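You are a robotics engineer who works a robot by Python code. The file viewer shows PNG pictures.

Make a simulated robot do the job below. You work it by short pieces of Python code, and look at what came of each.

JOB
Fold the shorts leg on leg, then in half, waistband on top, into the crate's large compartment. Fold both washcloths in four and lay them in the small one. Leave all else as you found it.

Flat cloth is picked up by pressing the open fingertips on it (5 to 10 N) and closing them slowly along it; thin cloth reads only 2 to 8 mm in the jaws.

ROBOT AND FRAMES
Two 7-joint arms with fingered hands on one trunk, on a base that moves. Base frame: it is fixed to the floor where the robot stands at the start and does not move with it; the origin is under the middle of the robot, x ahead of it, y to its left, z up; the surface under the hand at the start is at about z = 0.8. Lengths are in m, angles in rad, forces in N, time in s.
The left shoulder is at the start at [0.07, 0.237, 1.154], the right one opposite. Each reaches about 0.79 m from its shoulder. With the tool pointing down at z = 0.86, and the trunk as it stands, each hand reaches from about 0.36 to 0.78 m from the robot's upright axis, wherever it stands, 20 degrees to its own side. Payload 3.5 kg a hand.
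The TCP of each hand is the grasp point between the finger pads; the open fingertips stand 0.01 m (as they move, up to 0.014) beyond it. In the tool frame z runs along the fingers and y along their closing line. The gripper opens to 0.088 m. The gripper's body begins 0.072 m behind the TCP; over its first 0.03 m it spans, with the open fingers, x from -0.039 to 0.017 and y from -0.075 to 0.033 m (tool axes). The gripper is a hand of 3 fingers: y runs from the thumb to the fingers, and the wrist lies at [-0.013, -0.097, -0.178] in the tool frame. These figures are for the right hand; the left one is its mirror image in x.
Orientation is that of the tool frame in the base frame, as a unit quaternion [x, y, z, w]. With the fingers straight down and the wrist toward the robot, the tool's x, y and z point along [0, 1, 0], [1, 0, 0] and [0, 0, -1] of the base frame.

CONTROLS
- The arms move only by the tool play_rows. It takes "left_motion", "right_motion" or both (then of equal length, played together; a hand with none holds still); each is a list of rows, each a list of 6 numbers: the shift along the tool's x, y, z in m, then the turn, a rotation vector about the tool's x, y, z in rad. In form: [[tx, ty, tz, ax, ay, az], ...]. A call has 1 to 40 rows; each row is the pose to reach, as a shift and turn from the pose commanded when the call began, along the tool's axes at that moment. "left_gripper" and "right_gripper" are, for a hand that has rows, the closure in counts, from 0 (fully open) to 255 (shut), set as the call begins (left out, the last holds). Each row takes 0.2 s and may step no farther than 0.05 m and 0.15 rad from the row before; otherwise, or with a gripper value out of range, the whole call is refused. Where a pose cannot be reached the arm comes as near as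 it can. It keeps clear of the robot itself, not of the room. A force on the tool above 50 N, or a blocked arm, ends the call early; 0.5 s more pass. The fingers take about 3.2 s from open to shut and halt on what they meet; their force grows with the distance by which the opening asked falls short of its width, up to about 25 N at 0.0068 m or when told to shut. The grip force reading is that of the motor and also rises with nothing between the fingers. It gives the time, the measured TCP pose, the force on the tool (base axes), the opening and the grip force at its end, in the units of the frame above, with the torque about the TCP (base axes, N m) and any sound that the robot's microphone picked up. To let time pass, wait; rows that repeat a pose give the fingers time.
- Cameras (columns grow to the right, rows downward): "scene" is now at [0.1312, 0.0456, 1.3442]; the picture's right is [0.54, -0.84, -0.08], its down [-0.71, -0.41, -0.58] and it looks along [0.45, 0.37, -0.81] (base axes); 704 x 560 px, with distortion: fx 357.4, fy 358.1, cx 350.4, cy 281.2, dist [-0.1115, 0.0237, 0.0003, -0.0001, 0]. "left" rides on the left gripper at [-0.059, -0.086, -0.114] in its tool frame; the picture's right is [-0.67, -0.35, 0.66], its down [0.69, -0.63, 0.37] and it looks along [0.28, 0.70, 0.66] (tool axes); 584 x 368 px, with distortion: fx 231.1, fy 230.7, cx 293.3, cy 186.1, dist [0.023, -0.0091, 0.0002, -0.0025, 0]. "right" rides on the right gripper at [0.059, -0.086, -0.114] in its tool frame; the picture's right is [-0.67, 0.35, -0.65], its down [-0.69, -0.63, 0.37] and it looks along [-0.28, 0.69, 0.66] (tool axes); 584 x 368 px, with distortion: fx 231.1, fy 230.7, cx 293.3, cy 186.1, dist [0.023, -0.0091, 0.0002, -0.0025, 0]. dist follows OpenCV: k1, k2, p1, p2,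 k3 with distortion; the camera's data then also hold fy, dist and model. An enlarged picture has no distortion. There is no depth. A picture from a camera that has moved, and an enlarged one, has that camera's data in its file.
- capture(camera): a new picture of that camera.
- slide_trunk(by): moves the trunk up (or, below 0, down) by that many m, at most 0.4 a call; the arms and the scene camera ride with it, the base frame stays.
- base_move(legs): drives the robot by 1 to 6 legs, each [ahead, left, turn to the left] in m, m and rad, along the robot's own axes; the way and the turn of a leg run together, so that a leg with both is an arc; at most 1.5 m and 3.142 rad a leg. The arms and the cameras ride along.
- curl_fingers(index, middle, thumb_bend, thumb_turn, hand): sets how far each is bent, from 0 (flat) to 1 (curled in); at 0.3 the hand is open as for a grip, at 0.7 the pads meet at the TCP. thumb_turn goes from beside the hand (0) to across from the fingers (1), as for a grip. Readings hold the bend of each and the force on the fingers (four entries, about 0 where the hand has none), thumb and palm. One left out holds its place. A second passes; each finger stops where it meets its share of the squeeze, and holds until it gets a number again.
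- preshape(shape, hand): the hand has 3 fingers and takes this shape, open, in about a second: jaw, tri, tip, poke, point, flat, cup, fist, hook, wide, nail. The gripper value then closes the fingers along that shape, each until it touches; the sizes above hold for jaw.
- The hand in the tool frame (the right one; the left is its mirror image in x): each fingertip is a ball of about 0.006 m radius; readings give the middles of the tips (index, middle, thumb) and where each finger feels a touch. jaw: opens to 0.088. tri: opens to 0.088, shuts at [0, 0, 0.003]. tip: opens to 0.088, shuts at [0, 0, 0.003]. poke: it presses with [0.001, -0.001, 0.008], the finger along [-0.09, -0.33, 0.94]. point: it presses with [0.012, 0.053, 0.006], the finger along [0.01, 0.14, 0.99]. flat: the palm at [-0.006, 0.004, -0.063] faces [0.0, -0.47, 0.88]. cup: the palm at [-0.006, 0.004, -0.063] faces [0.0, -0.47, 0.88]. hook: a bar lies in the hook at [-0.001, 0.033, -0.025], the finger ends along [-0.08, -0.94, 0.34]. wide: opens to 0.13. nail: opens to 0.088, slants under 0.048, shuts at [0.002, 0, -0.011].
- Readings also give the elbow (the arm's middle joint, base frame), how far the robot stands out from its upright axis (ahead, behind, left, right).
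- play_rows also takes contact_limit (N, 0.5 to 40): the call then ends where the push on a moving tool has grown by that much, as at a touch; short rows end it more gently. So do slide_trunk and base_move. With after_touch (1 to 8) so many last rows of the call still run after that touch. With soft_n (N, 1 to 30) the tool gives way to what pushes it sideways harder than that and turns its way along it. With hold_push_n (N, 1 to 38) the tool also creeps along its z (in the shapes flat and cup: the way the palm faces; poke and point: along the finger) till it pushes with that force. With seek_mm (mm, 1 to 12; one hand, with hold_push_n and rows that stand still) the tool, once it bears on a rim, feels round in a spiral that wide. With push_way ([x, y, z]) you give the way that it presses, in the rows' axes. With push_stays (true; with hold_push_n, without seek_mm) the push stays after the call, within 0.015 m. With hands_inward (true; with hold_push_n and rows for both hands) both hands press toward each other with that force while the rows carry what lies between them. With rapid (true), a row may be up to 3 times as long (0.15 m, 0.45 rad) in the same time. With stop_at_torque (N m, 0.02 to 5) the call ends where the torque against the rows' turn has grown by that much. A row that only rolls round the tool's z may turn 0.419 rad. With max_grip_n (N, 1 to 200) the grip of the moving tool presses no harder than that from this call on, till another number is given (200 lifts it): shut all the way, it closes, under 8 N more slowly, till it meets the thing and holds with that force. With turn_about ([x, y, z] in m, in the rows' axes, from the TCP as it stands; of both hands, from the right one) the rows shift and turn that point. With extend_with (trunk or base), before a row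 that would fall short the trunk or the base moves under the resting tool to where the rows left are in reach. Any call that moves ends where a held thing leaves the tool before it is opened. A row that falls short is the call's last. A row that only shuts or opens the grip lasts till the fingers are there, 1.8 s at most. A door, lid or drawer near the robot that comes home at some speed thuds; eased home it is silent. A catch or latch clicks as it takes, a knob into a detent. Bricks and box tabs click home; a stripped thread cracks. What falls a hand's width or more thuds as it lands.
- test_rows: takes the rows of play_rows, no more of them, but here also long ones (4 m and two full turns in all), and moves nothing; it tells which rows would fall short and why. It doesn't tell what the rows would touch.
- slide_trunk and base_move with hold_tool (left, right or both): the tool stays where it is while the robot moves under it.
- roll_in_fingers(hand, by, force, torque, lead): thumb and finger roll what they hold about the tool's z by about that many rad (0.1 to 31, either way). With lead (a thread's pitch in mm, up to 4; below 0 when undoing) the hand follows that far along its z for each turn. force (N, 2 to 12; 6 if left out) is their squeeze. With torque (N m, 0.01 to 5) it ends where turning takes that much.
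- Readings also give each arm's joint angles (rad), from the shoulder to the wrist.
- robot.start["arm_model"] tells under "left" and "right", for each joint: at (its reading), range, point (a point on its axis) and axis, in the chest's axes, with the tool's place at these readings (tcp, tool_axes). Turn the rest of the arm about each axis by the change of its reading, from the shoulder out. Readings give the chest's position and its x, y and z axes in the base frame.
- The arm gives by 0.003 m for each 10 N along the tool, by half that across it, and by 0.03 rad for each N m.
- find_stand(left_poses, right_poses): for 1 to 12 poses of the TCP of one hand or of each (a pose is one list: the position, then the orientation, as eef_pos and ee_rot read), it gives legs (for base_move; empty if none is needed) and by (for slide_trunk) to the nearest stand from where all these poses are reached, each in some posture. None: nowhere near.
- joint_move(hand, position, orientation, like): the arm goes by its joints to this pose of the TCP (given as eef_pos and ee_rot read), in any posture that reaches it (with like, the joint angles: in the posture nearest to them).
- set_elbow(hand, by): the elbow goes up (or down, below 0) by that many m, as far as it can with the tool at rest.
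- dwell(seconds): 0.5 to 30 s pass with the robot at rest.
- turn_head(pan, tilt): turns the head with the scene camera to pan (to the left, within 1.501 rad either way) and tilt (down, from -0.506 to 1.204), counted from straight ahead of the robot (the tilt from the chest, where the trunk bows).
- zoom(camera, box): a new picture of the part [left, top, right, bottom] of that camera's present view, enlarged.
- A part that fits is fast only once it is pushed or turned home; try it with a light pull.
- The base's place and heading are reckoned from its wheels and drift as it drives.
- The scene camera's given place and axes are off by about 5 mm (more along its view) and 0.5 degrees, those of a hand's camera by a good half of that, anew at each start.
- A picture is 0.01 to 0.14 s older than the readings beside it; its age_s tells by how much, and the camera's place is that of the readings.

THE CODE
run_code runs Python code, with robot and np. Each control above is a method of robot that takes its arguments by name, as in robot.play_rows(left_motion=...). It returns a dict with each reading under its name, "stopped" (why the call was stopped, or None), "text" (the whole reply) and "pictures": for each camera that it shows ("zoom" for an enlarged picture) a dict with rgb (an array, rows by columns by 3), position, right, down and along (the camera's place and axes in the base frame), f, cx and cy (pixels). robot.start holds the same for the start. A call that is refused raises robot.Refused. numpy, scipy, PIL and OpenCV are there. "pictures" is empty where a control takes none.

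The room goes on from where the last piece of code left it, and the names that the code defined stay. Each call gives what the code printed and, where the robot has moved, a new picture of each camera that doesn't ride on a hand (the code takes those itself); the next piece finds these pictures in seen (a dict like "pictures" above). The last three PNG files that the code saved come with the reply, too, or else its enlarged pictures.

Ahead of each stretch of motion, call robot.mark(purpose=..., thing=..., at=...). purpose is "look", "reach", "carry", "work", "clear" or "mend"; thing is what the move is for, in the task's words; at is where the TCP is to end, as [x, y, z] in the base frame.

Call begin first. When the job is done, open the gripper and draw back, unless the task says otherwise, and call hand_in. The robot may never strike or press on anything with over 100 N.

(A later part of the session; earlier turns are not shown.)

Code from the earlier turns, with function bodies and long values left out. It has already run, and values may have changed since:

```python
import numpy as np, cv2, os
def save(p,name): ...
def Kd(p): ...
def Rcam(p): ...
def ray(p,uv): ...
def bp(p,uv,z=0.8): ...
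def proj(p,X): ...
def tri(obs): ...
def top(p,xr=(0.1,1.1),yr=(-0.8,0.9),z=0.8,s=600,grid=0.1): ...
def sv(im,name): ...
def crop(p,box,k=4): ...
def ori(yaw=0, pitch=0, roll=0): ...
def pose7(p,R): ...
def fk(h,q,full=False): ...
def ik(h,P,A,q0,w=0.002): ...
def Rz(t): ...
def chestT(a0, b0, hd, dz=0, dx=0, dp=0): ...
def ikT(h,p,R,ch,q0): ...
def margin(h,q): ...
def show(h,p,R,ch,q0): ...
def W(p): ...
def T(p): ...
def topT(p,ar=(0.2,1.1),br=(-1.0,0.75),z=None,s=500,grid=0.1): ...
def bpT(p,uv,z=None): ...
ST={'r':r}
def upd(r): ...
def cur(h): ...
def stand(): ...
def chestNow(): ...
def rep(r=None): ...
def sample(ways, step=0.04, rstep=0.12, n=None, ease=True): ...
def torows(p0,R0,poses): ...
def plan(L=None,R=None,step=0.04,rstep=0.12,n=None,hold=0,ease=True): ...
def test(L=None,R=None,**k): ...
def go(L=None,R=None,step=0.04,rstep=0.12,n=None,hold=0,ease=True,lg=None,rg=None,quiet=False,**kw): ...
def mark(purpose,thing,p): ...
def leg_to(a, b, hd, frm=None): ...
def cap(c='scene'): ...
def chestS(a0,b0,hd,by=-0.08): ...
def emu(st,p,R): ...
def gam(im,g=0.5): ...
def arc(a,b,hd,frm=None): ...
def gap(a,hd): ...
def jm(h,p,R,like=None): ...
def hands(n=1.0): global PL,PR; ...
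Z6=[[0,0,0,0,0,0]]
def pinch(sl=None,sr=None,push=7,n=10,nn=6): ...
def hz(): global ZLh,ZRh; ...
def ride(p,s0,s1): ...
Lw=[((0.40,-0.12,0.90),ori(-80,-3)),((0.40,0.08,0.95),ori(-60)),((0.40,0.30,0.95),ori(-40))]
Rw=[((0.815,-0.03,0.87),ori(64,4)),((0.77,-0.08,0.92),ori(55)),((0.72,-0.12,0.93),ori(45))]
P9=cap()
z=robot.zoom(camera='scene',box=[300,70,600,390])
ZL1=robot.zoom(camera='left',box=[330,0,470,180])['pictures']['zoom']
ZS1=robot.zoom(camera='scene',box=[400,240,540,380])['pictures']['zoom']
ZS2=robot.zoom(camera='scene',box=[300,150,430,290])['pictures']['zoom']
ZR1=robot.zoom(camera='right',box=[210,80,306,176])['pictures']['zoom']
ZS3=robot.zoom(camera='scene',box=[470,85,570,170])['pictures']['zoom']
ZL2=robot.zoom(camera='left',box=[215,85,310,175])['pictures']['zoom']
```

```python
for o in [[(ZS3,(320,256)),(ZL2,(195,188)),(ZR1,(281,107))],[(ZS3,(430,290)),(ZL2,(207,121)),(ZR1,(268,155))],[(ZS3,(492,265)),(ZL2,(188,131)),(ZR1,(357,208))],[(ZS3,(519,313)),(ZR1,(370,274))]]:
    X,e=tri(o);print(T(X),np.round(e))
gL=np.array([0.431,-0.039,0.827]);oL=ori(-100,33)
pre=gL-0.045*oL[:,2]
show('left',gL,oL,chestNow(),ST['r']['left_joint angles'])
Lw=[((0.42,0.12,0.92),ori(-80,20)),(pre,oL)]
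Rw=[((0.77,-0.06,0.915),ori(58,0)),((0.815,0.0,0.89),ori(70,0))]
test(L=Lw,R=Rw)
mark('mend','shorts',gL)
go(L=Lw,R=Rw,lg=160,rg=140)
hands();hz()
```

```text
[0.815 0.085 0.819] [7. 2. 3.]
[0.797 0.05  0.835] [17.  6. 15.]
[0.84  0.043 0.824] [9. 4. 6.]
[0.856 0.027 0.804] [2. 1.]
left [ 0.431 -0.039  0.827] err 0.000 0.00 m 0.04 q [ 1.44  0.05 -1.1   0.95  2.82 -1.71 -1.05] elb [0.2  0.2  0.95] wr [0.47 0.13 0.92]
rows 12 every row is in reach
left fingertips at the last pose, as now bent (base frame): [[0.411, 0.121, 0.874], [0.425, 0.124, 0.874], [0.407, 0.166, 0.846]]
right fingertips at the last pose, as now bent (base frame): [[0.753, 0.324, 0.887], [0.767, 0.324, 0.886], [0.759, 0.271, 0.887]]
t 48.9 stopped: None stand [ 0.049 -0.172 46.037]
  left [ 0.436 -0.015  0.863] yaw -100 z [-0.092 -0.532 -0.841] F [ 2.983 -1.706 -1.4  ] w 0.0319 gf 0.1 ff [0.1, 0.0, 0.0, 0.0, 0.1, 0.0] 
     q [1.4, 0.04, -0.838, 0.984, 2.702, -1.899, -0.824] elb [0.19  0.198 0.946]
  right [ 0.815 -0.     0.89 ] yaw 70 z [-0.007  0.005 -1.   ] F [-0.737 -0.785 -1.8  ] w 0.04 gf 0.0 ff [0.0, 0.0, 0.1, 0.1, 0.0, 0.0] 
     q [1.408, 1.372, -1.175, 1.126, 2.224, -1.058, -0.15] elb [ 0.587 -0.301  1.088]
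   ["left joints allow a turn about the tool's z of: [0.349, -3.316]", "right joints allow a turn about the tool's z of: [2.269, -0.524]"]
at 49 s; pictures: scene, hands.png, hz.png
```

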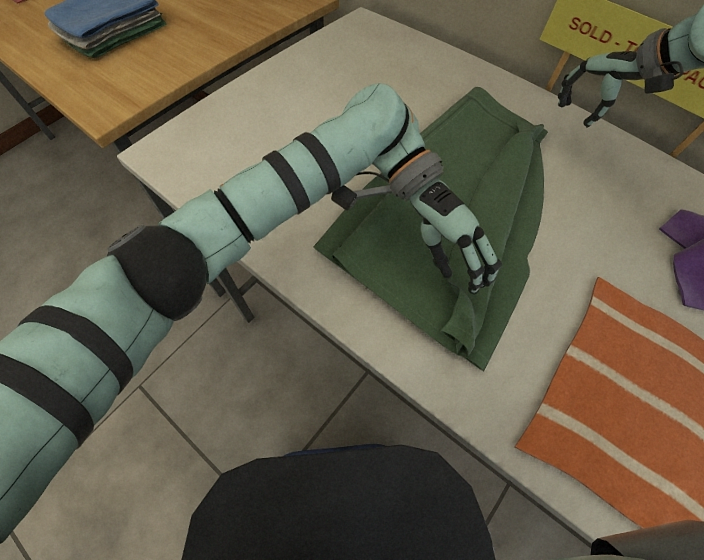

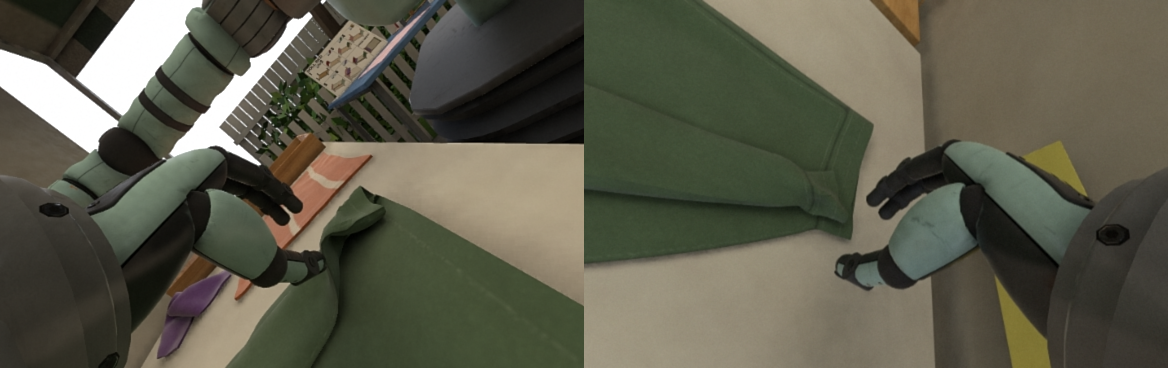

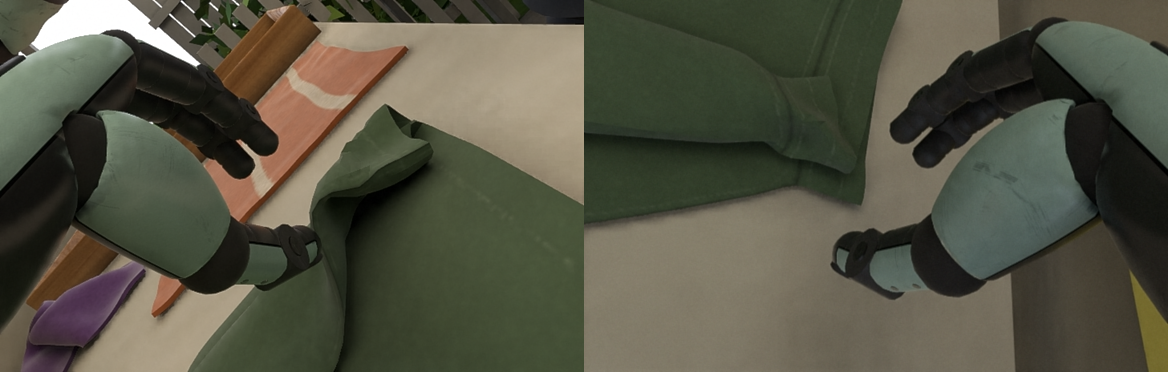

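```python
def tips(h,p,R,w=None):
    ft=np.array(ST['r'][h+'_fingertips'])
    return np.array([p+R@t for t in ft])
def draw(p,pts,col=(255,255,0),r=3,im=None):
    im=p['rgb'].copy() if im is None else im
    for u in proj(p,[W(x) for x in pts]):
        if abs(u[0])<5000: cv2.circle(im,(int(u[0]),int(u[1])),r,col,1)
    return im
X,e=tri([(ZS1,(302,192)),(ZLh,(318,200)),(ZL1,(278,50))]);print(T(X),e)
X,e=tri([(ZS1,(230,355)),(ZLh,(431,143))]);print(T(X),e)
X,e=tri([(ZS1,(405,519)),(ZLh,(400,112))]);print(T(X),e)
tp=tips('left',gL,oL);print(tp)
im=draw(ZLh,tp,r=6);im=draw(ZLh,[gL],(255,0,0),4,im)
im2=draw(ZS1,tp,r=10);im2=draw(ZS1,[gL],(255,0,0),4,im2)
sv(im,'z1.png');sv(im2,'z2.png')
```

```text
[ 0.435 -0.019  0.842] [7.421146698116933, 12.115824004855883, 11.246192555540471]
[ 0.385 -0.034  0.819] [9.272340382258644, 7.858255301539696]
[ 0.38  -0.106  0.807] [3.5211472972548257, 2.0238141283371536]
[[ 0.422 -0.058  0.836]
 [ 0.436 -0.061  0.836]
 [ 0.434 -0.021  0.813]]
at 49 s; pictures: z1.png, z2.png
```

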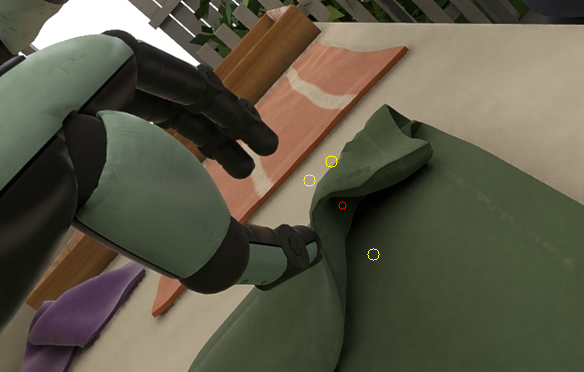

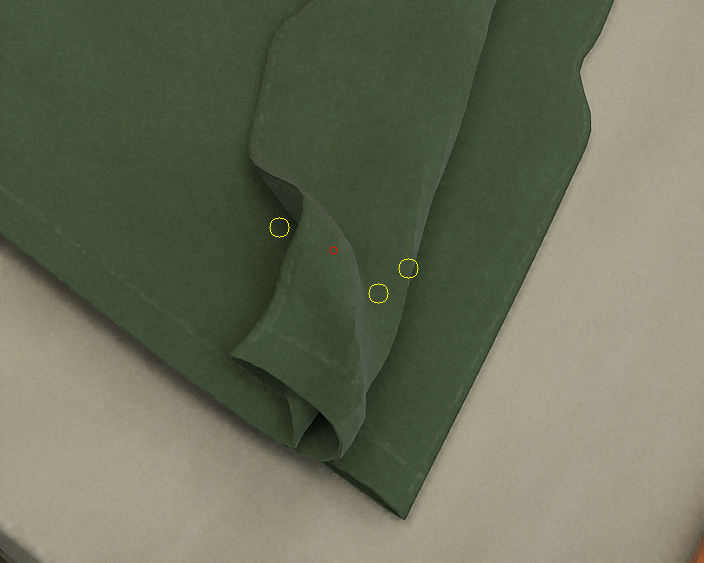

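```python
gL=np.array([0.429,-0.037,0.831])
go(L=[(gL,oL)],step=0.015,quiet=True)
r=upd(robot.play_rows(left_motion=Z6*1,left_gripper=255));rep()
hz();Zg=ZLh
go(L=[((0.432,-0.03,0.87),ori(-97,25)),((0.435,-0.025,0.915),ori(-92,12))],step=0.018)
hands()
ZLh=robot.zoom(camera='left',box=[200,130,420,330])['pictures']['zoom']
sv(np.hstack([Zg['rgb'],ZLh['rgb']]),'hz.png')
```

```text
t 52.4 stopped: None stand [ 0.049 -0.172 46.037]
  left [ 0.43  -0.037  0.831] yaw -100 z [-0.098 -0.536 -0.838] F [ 2.421 -0.949  0.   ] w 0.0 gf 24.9 ff [0.0, 0.1, 0.0, 0.0, 0.0, 0.1] 
     q [1.335, -0.007, -0.86, 0.983, 2.627, -1.859, -0.878] elb [0.187 0.184 0.926]
  right [ 0.815 -0.     0.89 ] yaw 70 z [-0.007  0.005 -1.   ] F [-0.701 -0.692 -1.8  ] w 0.04 gf 0.1 ff [0.1, 0.0, 0.1, 0.0, 0.1, 0.0] 
     q [1.408, 1.374, -1.175, 1.127, 2.222, -1.056, -0.15] elb [ 0.587 -0.301  1.088]
   ["left joints allow a turn about the tool's z of: [0.524, -3.316]"]
t 54.3 stopped: None stand [ 0.049 -0.172 46.037]
  left [ 0.435 -0.025  0.915] yaw -92 z [-0.006 -0.206 -0.979] F [ 1.351 -2.033  0.5  ] w 0.0 gf 24.7 ff [0.0, 0.0, 0.0, 0.0, 0.0, 0.2] 
     q [1.569, 0.147, -0.906, 1.319, 2.414, -1.693, -0.494] elb [0.197 0.225 0.999]
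  right [ 0.815 -0.     0.89 ] yaw 70 z [-0.007  0.003 -1.   ] F [-0.608 -0.728 -1.8  ] w 0.04 gf 0.1 ff [0.0, 0.1, 0.1, 0.0, 0.0, 0.0] 
     q [1.408, 1.374, -1.175, 1.127, 2.222, -1.056, -0.15] elb [ 0.587 -0.301  1.088]
   ["left joints allow a turn about the tool's z of: [0.698, -2.618]"]
at 55 s; pictures: scene, hands.png, hz.png
```

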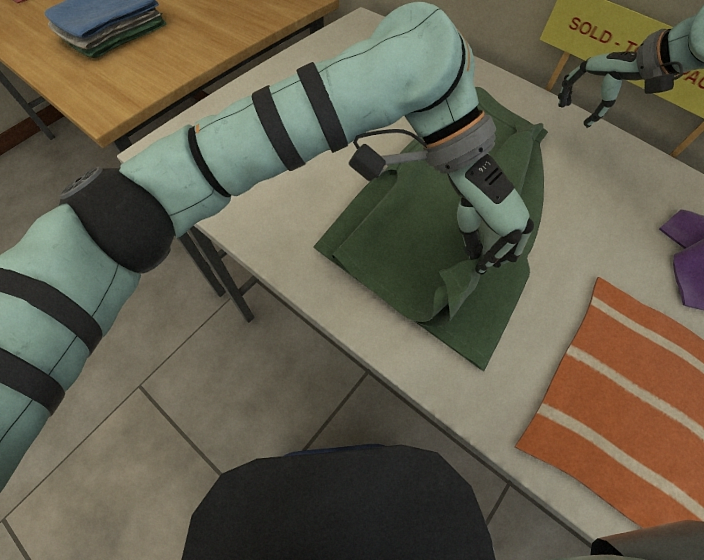

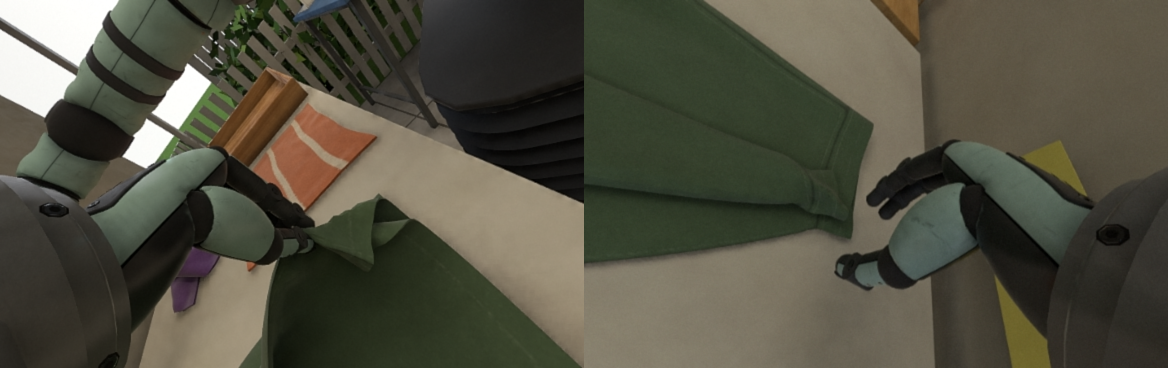

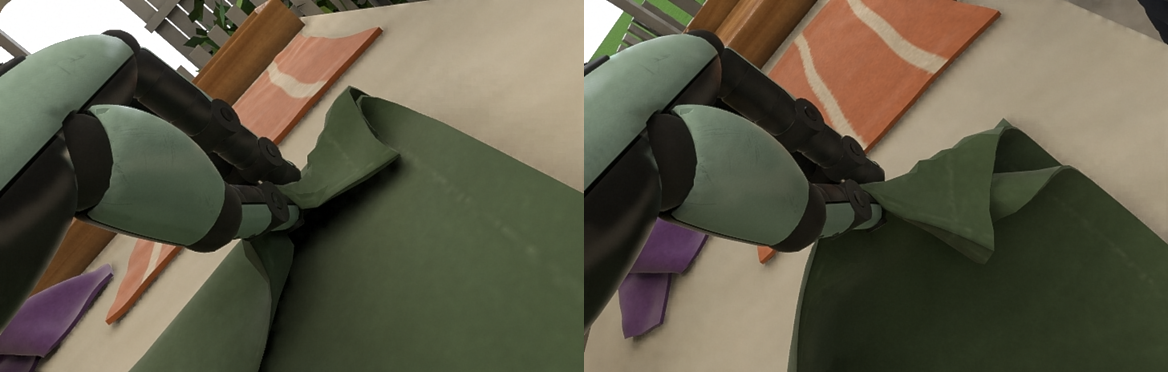

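```python
for o in [[(ZS3,(320,256)),(ZRh,(243,75))],[(ZR1,(281,107)),(ZRh,(243,75))],[(ZL2,(195,188)),(ZRh,(243,75))],[(ZS3,(519,313)),(ZRh,(279,205))],[(ZS3,(337,320)),(ZRh,(193,77))]]:
    X,e=tri(o);print(T(X),np.round(e))
gR=np.array([0.810,0.079,0.819]);oR=ori(72,-6)
Rw=[((0.81,0.06,0.868),ori(72,-3)),(gR+[0,0,0.028],oR)]
test(R=Rw+[(gR,oR)],step=0.02)
mark('mend','shorts',gR)
go(R=Rw,rg=160,step=0.025)
hz()
tp=tips('right',gR,oR);print(tp)
sv(np.hstack([draw(ZRh,tp,r=8),cv2.resize(draw(ZS3,tp,r=12),(465,372))]),'z1.png')
```

```text
[0.808 0.081 0.824] [2. 1.]
[0.806 0.077 0.828] [1. 1.]
[0.811 0.086 0.819] [3. 3.]
[0.858 0.027 0.804] [2. 1.]
[0.782 0.063 0.827] [2. 1.]
rows 8 every row is in reach
right fingertips at the last pose, as now bent (base frame): [[0.719, 0.395, 0.813], [0.733, 0.396, 0.813], [0.727, 0.343, 0.819]]
t 56.1 stopped: None stand [ 0.049 -0.172 46.037]
  left [ 0.434 -0.025  0.915] yaw -92 z [-0.006 -0.206 -0.979] F [ 1.392 -2.479  0.   ] w 0.0 gf 24.7 ff [0.0, 0.0, 0.0, 0.1, 0.1, 0.0] 
     q [1.569, 0.147, -0.908, 1.325, 2.414, -1.691, -0.492] elb [0.197 0.225 0.999]
  right [0.811 0.08  0.847] yaw 72 z [-0.028 -0.1   -0.995] F [-0.604 -1.267 -0.7  ] w 0.0331 gf 0.0 ff [0.0, 0.0, 0.0, 0.0, 0.0, 0.1] 
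     q [1.508, 1.018, -1.215, 0.742, 2.154, -1.173, -0.162] elb [ 0.584 -0.196  1.059]
   ["right joints allow a turn about the tool's z of: [1.745, -0.175]"]
[[0.812 0.101 0.814]
 [0.826 0.097 0.814]
 [0.803 0.057 0.819]]
at 56 s; pictures: scene, hz.png, z1.png
```

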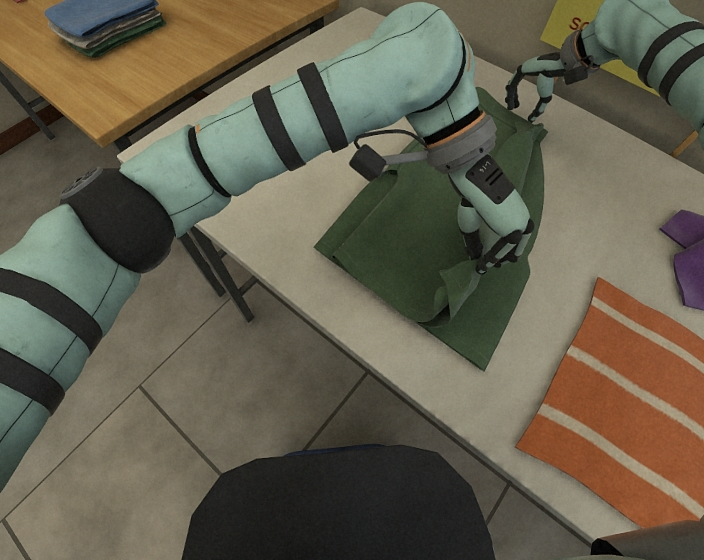

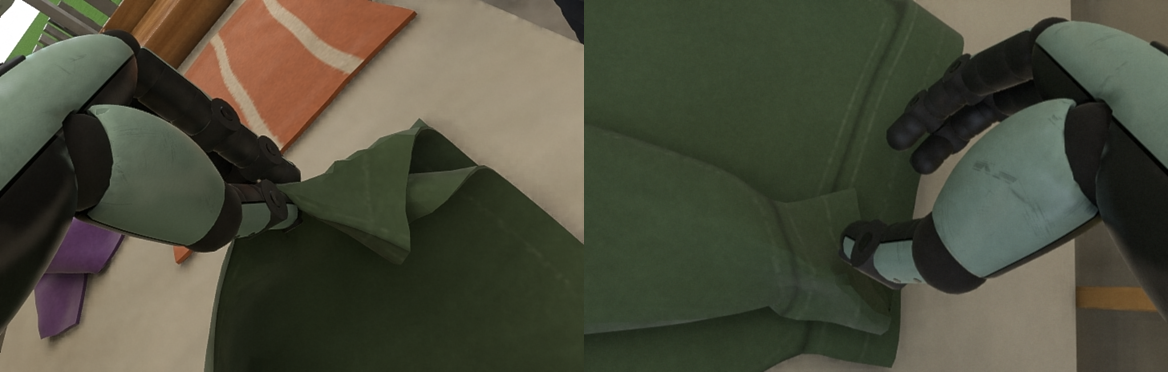

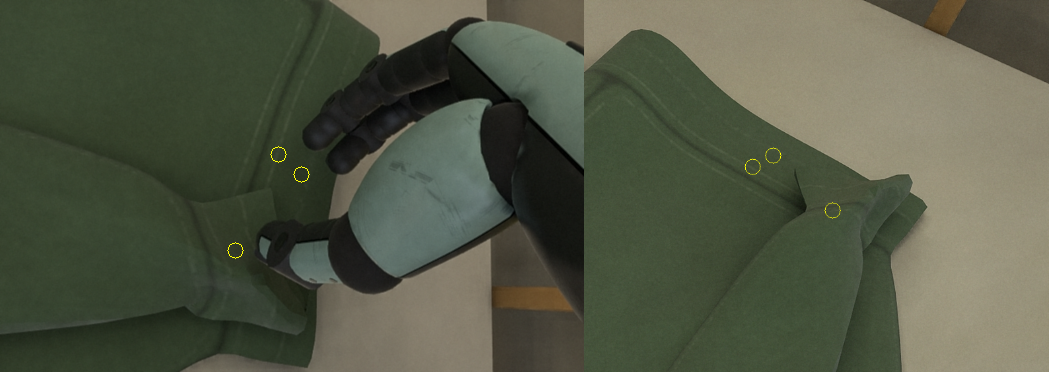

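```python
gR=np.array([0.801,0.068,0.820])
go(R=[((0.804,0.075,0.83),oR),(gR,oR)],step=0.012,quiet=True)
r=upd(robot.play_rows(right_motion=Z6*1,right_gripper=255))
hz();Zg=ZRh
go(L=[((0.44,0.0,0.95),ori(-88,8))],R=[((0.803,0.075,0.875),ori(68,0))],step=0.015)
hands()
ZRh=robot.zoom(camera='right',box=[164,130,384,330])['pictures']['zoom']
sv(np.hstack([Zg['rgb'],ZRh['rgb']]),'hz.png')
```

```text
t 61.5 stopped: None stand [ 0.049 -0.172 46.037]
  left [ 0.441 -0.     0.95 ] yaw -88 z [ 0.006 -0.143 -0.99 ] F [ 1.765 -0.155 -0.6  ] w 0.0 gf 24.6 ff [0.0, 0.0, 0.0, 0.0, 0.0, 0.1] 
     q [1.66, 0.208, -0.894, 1.323, 2.443, -1.717, -0.405] elb [0.196 0.237 1.031]
  right [0.803 0.075 0.875] yaw 68 z [ 0.004 -0.001 -1.   ] F [ 0.765 -0.515 -1.7  ] w 0.0 gf 24.8 ff [0.1, 0.1, 0.0, 0.1, 0.0, 0.1] 
     q [1.497, 1.183, -1.243, 1.025, 2.082, -1.007, -0.016] elb [ 0.589 -0.242  1.077]
   ["left joints allow a turn about the tool's z of: [0.524, -2.618]", "right joints allow a turn about the tool's z of: [1.92, -0.524]"]
at 62 s; pictures: scene, hands.png, hz.png
```

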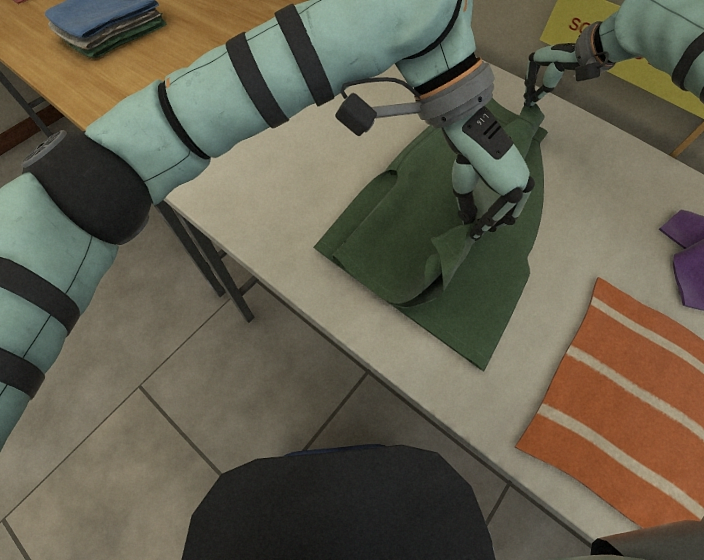

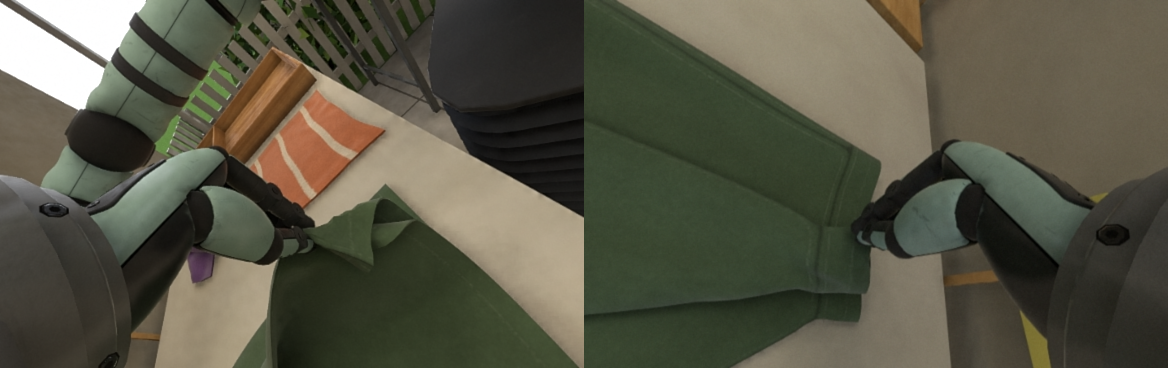

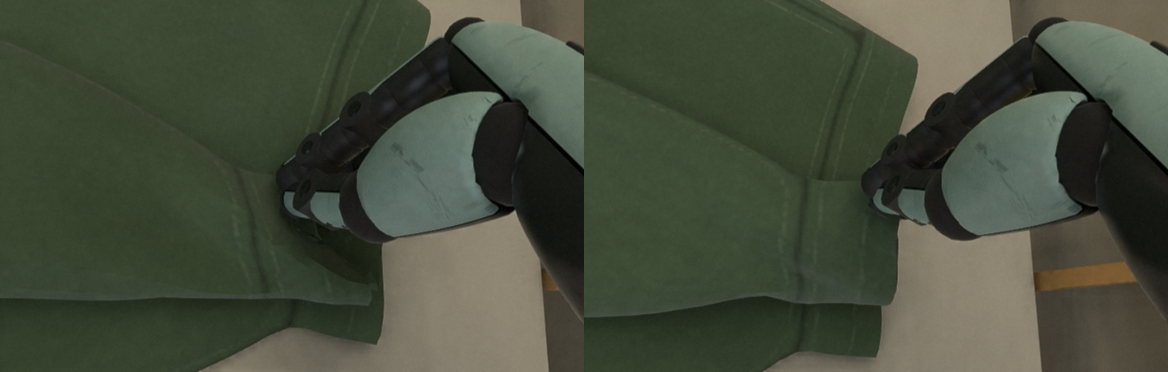

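```python
Lw=[((0.436,0.09,1.02),ori(-82,0)),((0.432,0.17,1.075),ori(-78,-8)),((0.43,0.225,1.095),ori(-75,-15))]
Rw=[((0.83,0.13,0.93),ori(58,14)),((0.838,0.185,0.968),ori(52,28)),((0.84,0.222,0.985),ori(48,38))]
print([round(np.linalg.norm(np.array(a[0])-b[0]),3) for a,b in zip(Lw,Rw)])
test(L=Lw,R=Rw,step=0.025)
for a,b in zip(Lw,Rw): show('left',*a,chestNow(),ST['r']['left_joint angles']);show('right',*b,chestNow(),ST['r']['right_joint angles'])
```

```text
[np.float64(0.406), np.float64(0.42), np.float64(0.425)]
rows 13 every row is in reach
left fingertips at the last pose, as now bent (base frame): [[0.312, 0.361, 1.092], [0.323, 0.372, 1.092], [0.312, 0.373, 1.095]]
right fingertips at the last pose, as now bent (base frame): [[0.696, 0.515, 0.982], [0.712, 0.514, 0.982], [0.701, 0.512, 0.982]]
left [0.436 0.09  1.02 ] err 0.000 0.00 m 0.24 q [ 1.82  0.39 -0.9   1.25  2.62 -1.9  -0.31] elb [0.18 0.27 1.1 ] wr [0.44 0.19 1.2 ]
right [0.83 0.13 0.93] err 0.000 0.00 m 0.94 q [ 1.58  1.12 -1.27  0.97  1.86 -0.76  0.18] elb [ 0.59 -0.22  1.09] wr [0.77 0.01 1.08]
left [0.432 0.17  1.075] err 0.000 0.00 m 0.08 q [ 1.99  0.48 -0.96  1.03  2.79 -2.14 -0.28] elb [0.17 0.27 1.15] wr [0.43 0.24 1.26]
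right [0.838 0.185 0.968] err 0.000 0.00 m 0.95 q [ 1.56  1.04 -1.16  0.99  1.34 -0.57  0.55] elb [ 0.59 -0.2   1.07] wr [0.74 0.04 1.08]
left [0.43  0.225 1.095] err 0.000 0.00 m 0.03 q [ 2.08  0.48 -1.02  0.84  2.83 -2.32 -0.27] elb [0.17 0.26 1.18] wr [0.43 0.27 1.29]
right [0.84  0.222 0.985] err 0.000 0.00 m 0.92 q [ 1.43  0.87 -0.82  0.95  0.81 -0.57  0.77] elb [ 0.58 -0.17  1.03] wr [0.73 0.08 1.07]
at 62 s; pictures: scene
```

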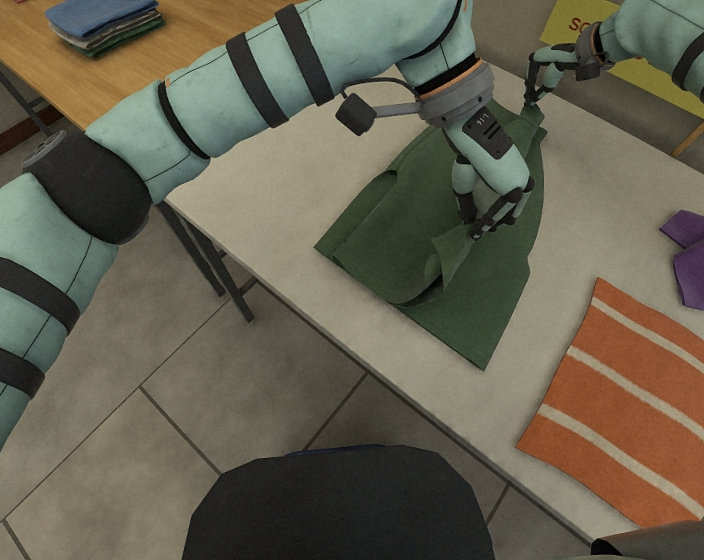

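```python
Lw=[((0.436,0.09,1.02),ori(-76,2)),((0.432,0.17,1.075),ori(-65,-5)),((0.43,0.225,1.095),ori(-55,-10))]
mark('mend','shorts',(0.435,-0.085,0.825))
go(L=Lw,R=Rw,step=0.025)
hands();hz()
```

```text
t 64.8 stopped: None stand [ 0.049 -0.172 46.037]
  left [0.429 0.226 1.096] yaw -55 z [-0.101  0.142 -0.985] F [ 3.646 -3.577 -2.8  ] w 0.0 gf 24.4 ff [0.1, 0.0, 0.0, 0.0, 0.0, 0.0] 
     q [2.019, 0.592, -0.981, 1.038, 2.653, -2.051, -0.044] elb [0.137 0.288 1.169]
  right [0.84  0.222 0.985] yaw 47 z [ 0.407  0.458 -0.79 ] F [-3.571  0.755 -0.5  ] w 0.0 gf 25.0 ff [0.0, 0.0, 0.1, 0.1, 0.0, 0.0] 
     q [1.59, 0.983, -1.225, 0.997, 0.799, -0.466, 1.08] elb [ 0.58  -0.178  1.075]
   ["left joints allow a turn about the tool's z of: [0.175, -2.793]", "right joints allow a turn about the tool's z of: [1.222, -0.175]"]
at 67 s; pictures: scene, hands.png, hz.png
```

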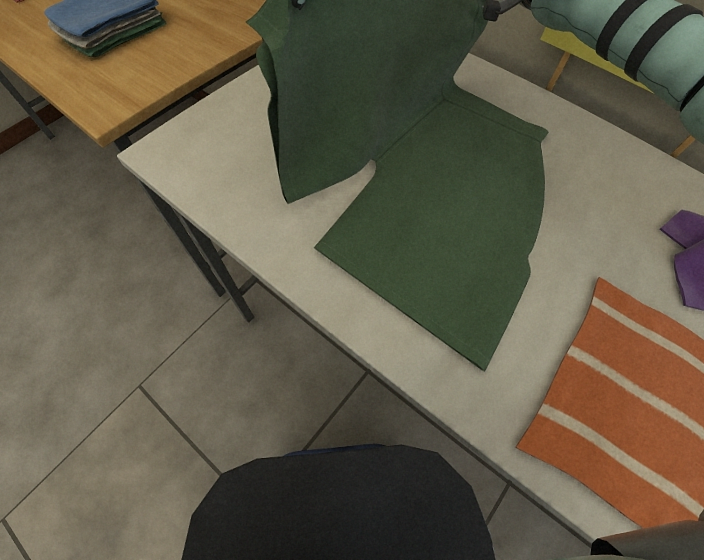

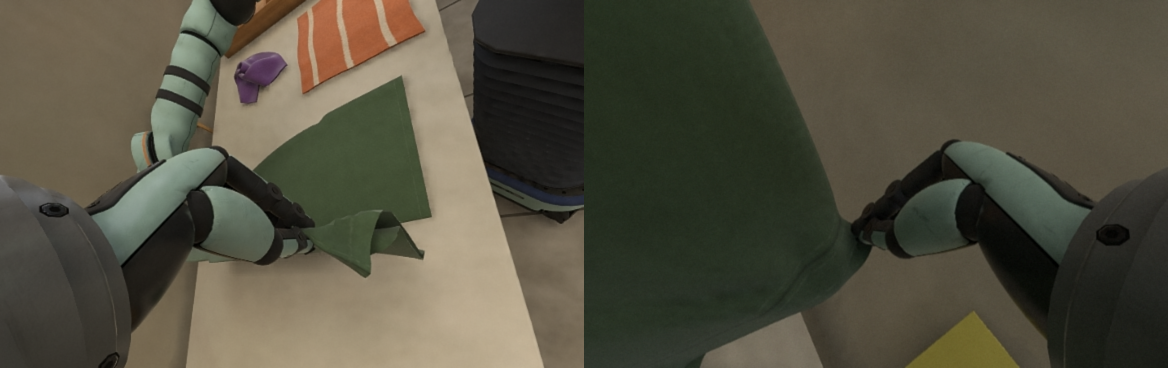

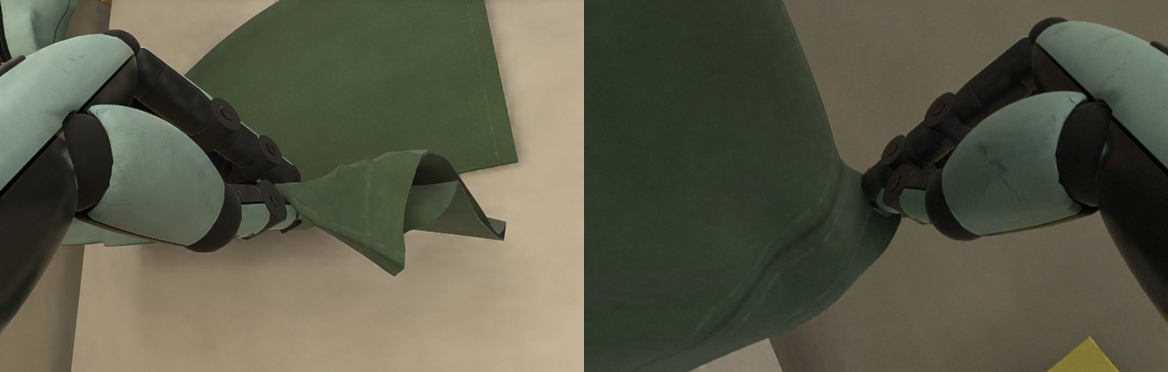

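```python
Lw=[((0.43,0.15,1.07),ori(-55,-14)),((0.428,0.04,0.965),ori(-55,-20)),((0.428,-0.045,0.875),ori(-55,-24))]
Rw=[((0.845,0.175,0.962),ori(52,38)),((0.85,0.11,0.903),ori(60,38)),((0.853,0.06,0.853),ori(66,36))]
print([round(np.linalg.norm(np.array(a[0])-b[0]),3) for a,b in zip(Lw,Rw)])
test(L=Lw,R=Rw,step=0.025)
go(L=Lw,R=Rw,step=0.025)
hands();hz()
```

```text
[np.float64(0.43), np.float64(0.432), np.float64(0.438)]
rows 16 every row is in reach
left fingertips at the last pose, as now bent (base frame): [[0.412, 0.108, 0.871], [0.419, 0.121, 0.87], [0.408, 0.119, 0.875]]
right fingertips at the last pose, as now bent (base frame): [[0.769, 0.367, 0.851], [0.784, 0.373, 0.85], [0.775, 0.367, 0.851]]
t 70.3 stopped: None stand [ 0.049 -0.172 46.037]
  left [ 0.43  -0.045  0.875] yaw -55 z [-0.232  0.332 -0.914] F [ 5.575 -0.574  0.2  ] w 0.0 gf 25.1 ff [0.0, 0.1, 0.2, 0.1, 0.0, 0.0] 
     q [1.916, 0.08, -1.295, 1.421, 2.059, -1.571, 0.433] elb [0.229 0.185 1.086]
  right [0.854 0.06  0.853] yaw 66 z [ 0.239  0.539 -0.808] F [-4.859 -0.888 -2.   ] w 0.0 gf 25.3 ff [0.1, 0.0, 0.0, 0.0, 0.0, 0.0] 
     q [1.414, 1.297, -1.634, 1.07, 0.658, 0.417, 0.894] elb [ 0.589 -0.284  1.065]
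   ["left joints allow a turn about the tool's z of: [0.524, -0.524]", "right joints allow a turn about the tool's z of: [0.175, -0.524]"]
at 70 s; pictures: scene, hands.png, hz.png
```

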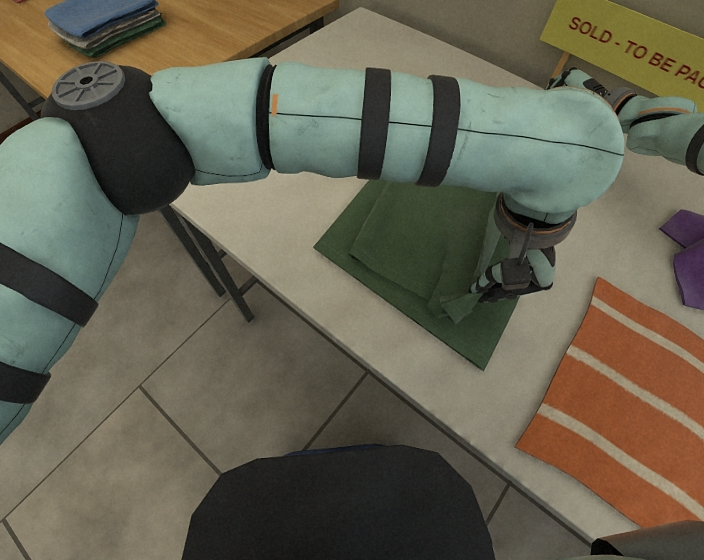

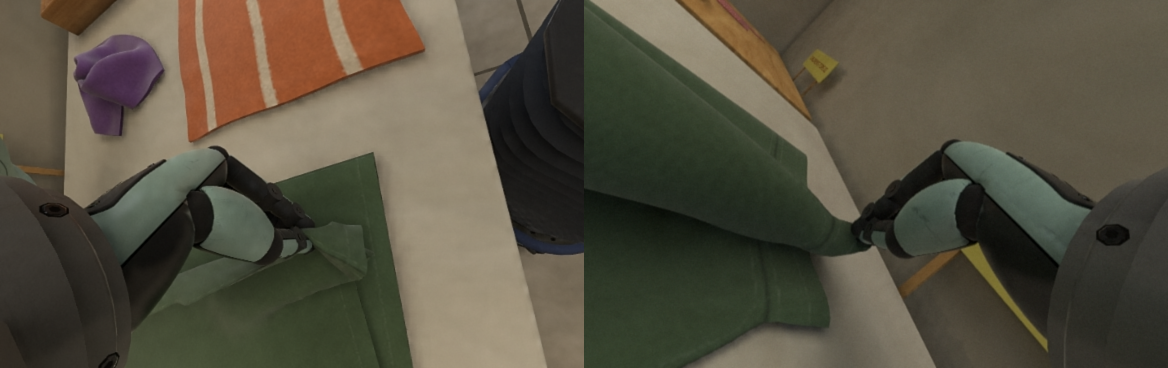

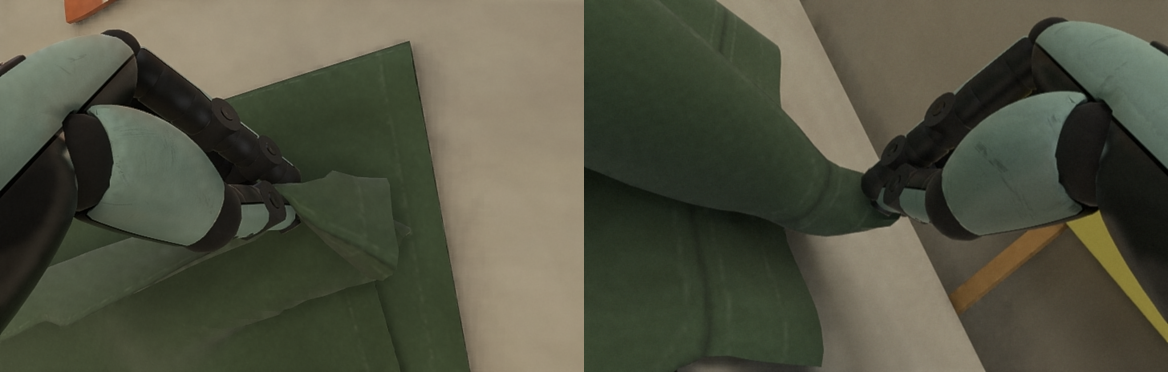

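```python
P10=seen['scene']
sv(np.hstack([topT(p,(0.3,0.95),(-0.2,0.3),z=0.805,s=1000,grid=0.05) for p in (P10,PL,PR)]),'top.png')
z=robot.zoom(camera='left',box=[130,140,430,368]);save(z['pictures']['zoom'],'z1.png')
z=robot.zoom(camera='scene',box=[300,170,560,380]);save(z['pictures']['zoom'],'z2.png')
```

```text
at 70 s; pictures: top.png, z1.png, z2.png
```

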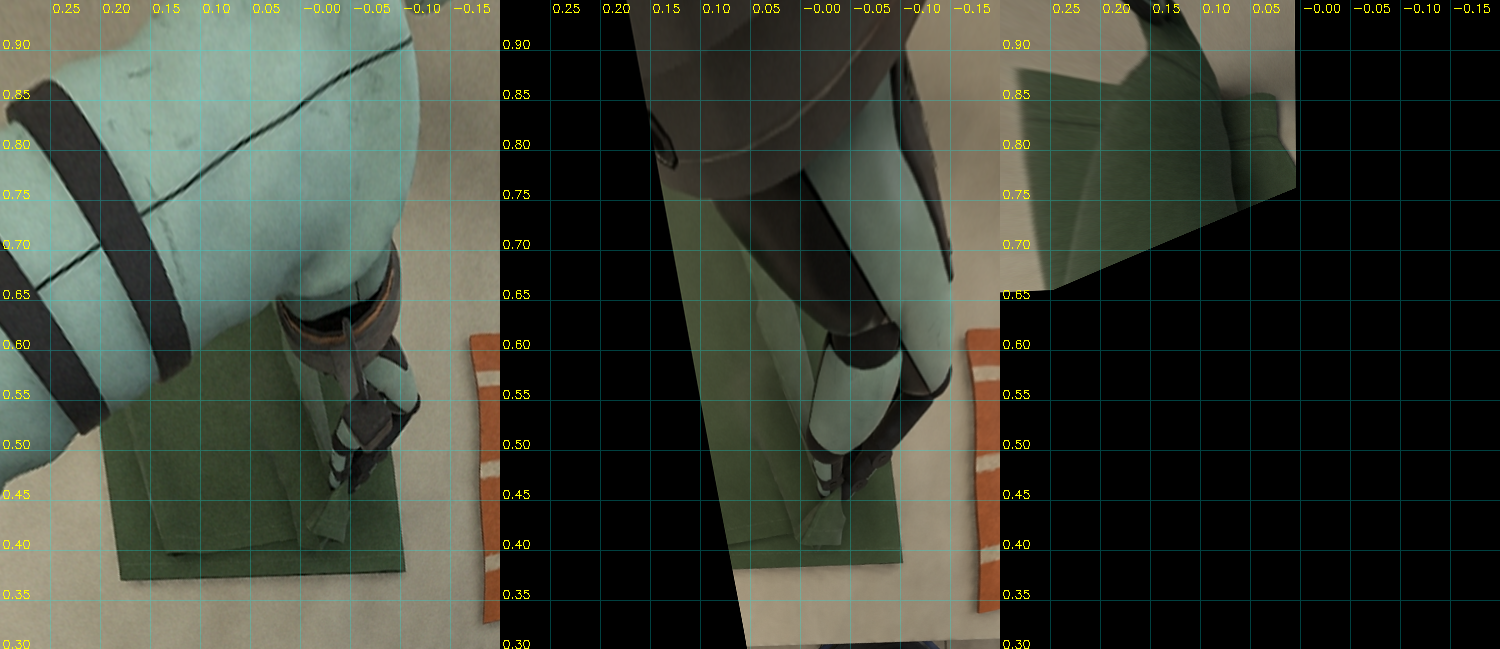

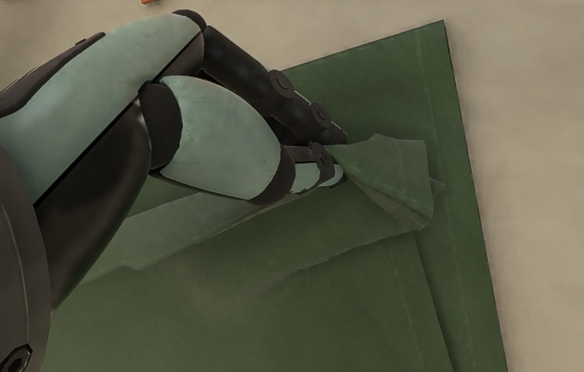

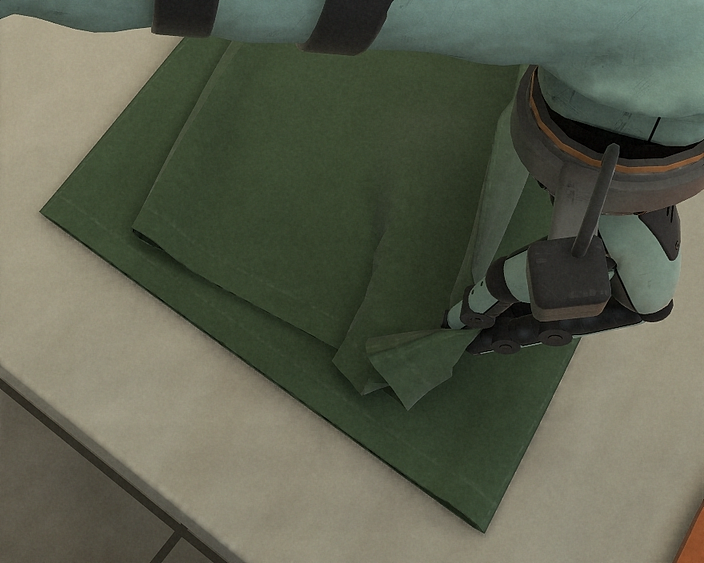

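```python
Lw=[((0.434,-0.075,0.843),ori(-55,-28)),((0.436,-0.09,0.822),ori(-55,-30))]
Rw=[((0.848,0.042,0.835),ori(68,38)),((0.846,0.032,0.822),ori(70,40))]
test(L=Lw,R=Rw,step=0.018)
go(L=Lw,R=Rw,step=0.018)
hands();hz()
z=robot.zoom(camera='left',box=[130,140,430,368]);save(z['pictures']['zoom'],'z1.png')
```

```text
rows 6 left hand would fall short: row 4, 5, 6 (row 4: the arm would meet the robot's body; short by 0.016 m and 0.017 rad; no clear posture reaches the last pose from here; it does with the base -0.071 m ahead and -0.071 to the left; it does with the tool turned by [0.035, -0.244, -0.087] rad about the base axes; with extend_with the robot looks for a place from which the rows are in reach)
left fingertips at the last pose, as now bent (base frame): [[0.434, 0.069, 0.818], [0.441, 0.082, 0.818], [0.431, 0.08, 0.823]]
right fingertips at the last pose, as now bent (base frame): [[0.772, 0.338, 0.819], [0.786, 0.345, 0.82], [0.778, 0.339, 0.82]]
t 71.7 stopped: None stand [ 0.049 -0.172 46.037]
  left [ 0.432 -0.072  0.846] yaw -55 z [-0.268  0.381 -0.885] F [ 4.226 -1.549 -1.1  ] w 0.0 gf 25.0 ff [0.0, 0.0, 0.1, 0.0, 0.0, 0.0] 
     q [1.925, -0.056, -1.344, 1.292, 2.054, -1.583, 0.435] elb [0.242 0.147 1.074]
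  right [0.848 0.038 0.83 ] yaw 69 z [ 0.228  0.581 -0.781] F [-0.891 -0.081 -1.5  ] w 0.0 gf 25.1 ff [0.0, 0.0, 0.0, 0.0, 0.1, 0.0] 
     q [1.292, 1.307, -1.557, 1.058, 0.661, 0.552, 0.757] elb [ 0.586 -0.299  1.047]
   ["left hand out of reach, approached as far as the arm can: row 4 (row 4: the arm would meet the robot's body; short by 0.016 m and 0.017 rad)", "left joints allow a turn about the tool's z of: [0.175, -0.175]", "right joints allow a turn about the tool's z of: [0.349, -0.524]"]
at 72 s; pictures: scene, hands.png, hz.png, z1.png
```

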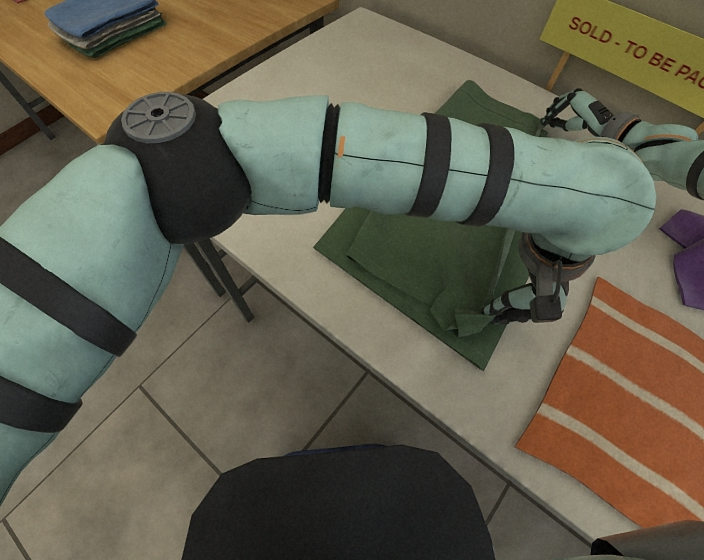

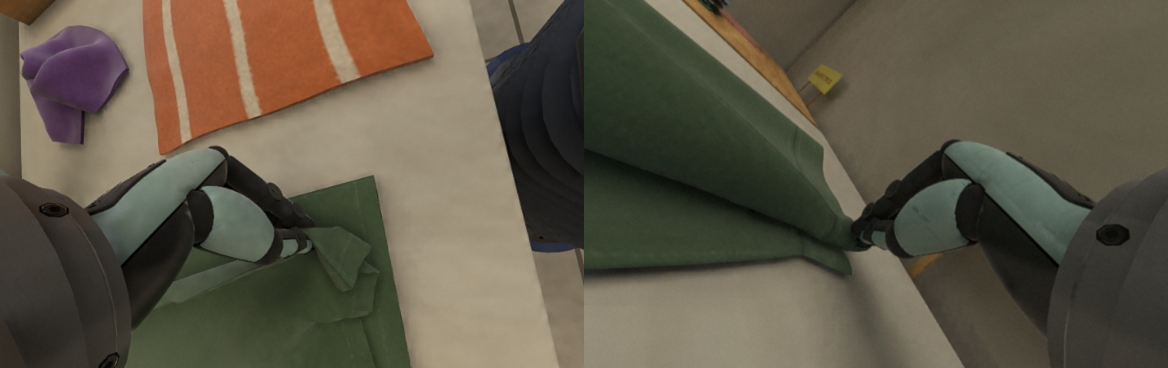

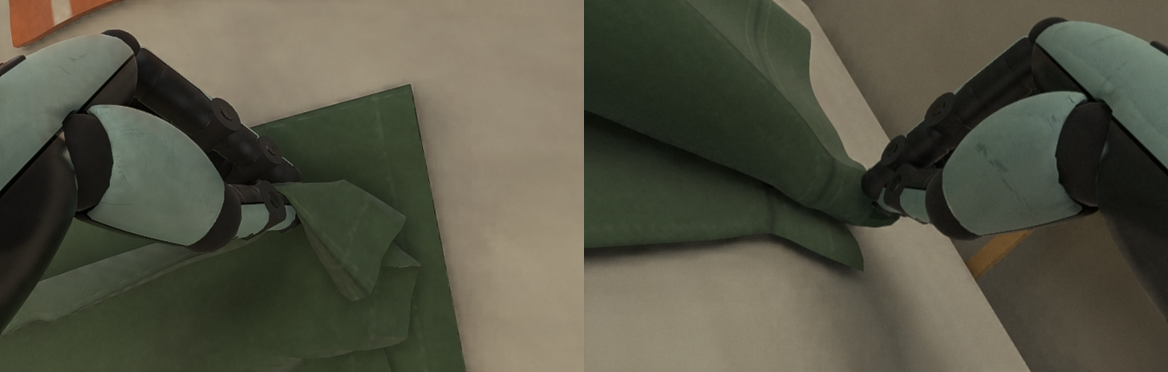

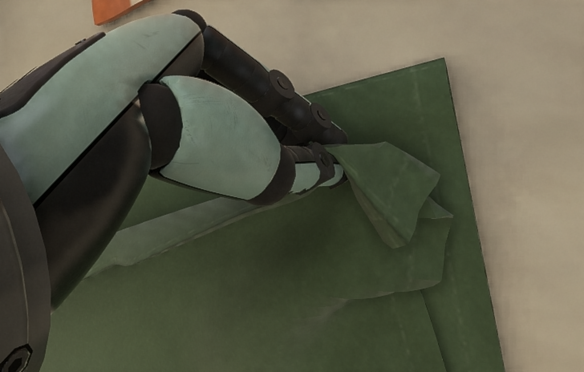

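```python
_go=go
def go(L=None,R=None,check=True,**k):
    if check:
        a=plan(L,R,k.get('step',0.04),k.get('rstep',0.12),k.get('n'),0,k.get('ease',True))
        t=robot.test_rows(**a)['text']
        if 'every row is in reach' not in t: raise RuntimeError(t)
    return _go(L,R,**k)
go(L=[((0.438,-0.091,0.821),ori(-68,-16))],R=[((0.844,0.03,0.82),ori(70,40))],step=0.012,rstep=0.08)
mark('clear','shorts',(0.43,-0.11,0.83))
go(L=[((0.438,-0.098,0.823),ori(-70,-14))],R=[((0.846,0.024,0.826),ori(70,38))],n=4,lg=190,rg=190,ease=False,quiet=True)
go(L=[((0.435,-0.11,0.88),ori(-70,-8)),((0.42,0.08,0.93),ori(-55,0)),((0.41,0.27,0.92),ori(-40,0))],R=[((0.835,0.0,0.865),ori(66,30)),((0.78,-0.06,0.92),ori(55,15)),((0.72,-0.12,0.93),ori(45,5))],lg=160,rg=160,step=0.045)
P11=cap()
sv(topT(P11,(0.3,0.95),(-0.25,0.35),z=0.805,s=1300,grid=0.05),'top.png')
z=robot.zoom(camera='scene',box=[300,70,600,390]); save(z['pictures']['zoom'],'z1.png')
hands()
```

```text
t 73.4 stopped: None stand [ 0.049 -0.172 46.037]
  left [ 0.437 -0.091  0.821] yaw -68 z [-0.106  0.257 -0.961] F [ 2.324 -0.374  2.   ] w 0.0 gf 24.7 ff [0.0, 0.0, 0.0, 0.0, 0.0, 0.1] 
     q [1.843, -0.019, -1.386, 1.346, 1.984, -1.304, 0.08] elb [0.236 0.163 1.055]
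  right [0.844 0.03  0.821] yaw 70 z [ 0.226  0.605 -0.763] F [ 0.081 -0.891  1.1  ] w 0.0 gf 25.0 ff [0.0, 0.1, 0.1, 0.0, 0.0, 0.1] 
     q [1.236, 1.297, -1.527, 1.038, 0.667, 0.62, 0.693] elb [ 0.585 -0.302  1.038]
   ["left joints allow a turn about the tool's z of: [0.349, -0.524]", "right joints allow a turn about the tool's z of: [0.349, -0.524]"]
t 79.9 stopped: None stand [ 0.049 -0.172 46.037]
  left [0.41  0.271 0.918] yaw -40 z [ 0.   -0.01 -1.  ] F [ 1.298 -2.442  0.   ] w 0.0313 gf 0.0 ff [0.0, 0.0, 0.0, 0.0, 0.0, 0.0] 
     q [1.574, 0.82, -1.038, 1.44, 2.25, -1.386, -0.23] elb [0.057 0.35  1.059]
  right [ 0.719 -0.12   0.931] yaw 45 z [ 0.059  0.061 -0.996] F [-0.781  0.199 -0.7  ] w 0.0313 gf 0.0 ff [0.0, 0.0, 0.0, 0.0, 0.1, 0.0] 
     q [0.271, 1.264, 0.377, 1.958, -2.485, 1.621, 3.009] elb [ 0.521 -0.435  0.977]
   ["left joints allow a turn about the tool's z of: [1.047, -2.967]", "right joints allow a turn about the tool's z of: [0.175, -6.283]"]
at 80 s; pictures: scene, top.png, z1.png, hands.png
```

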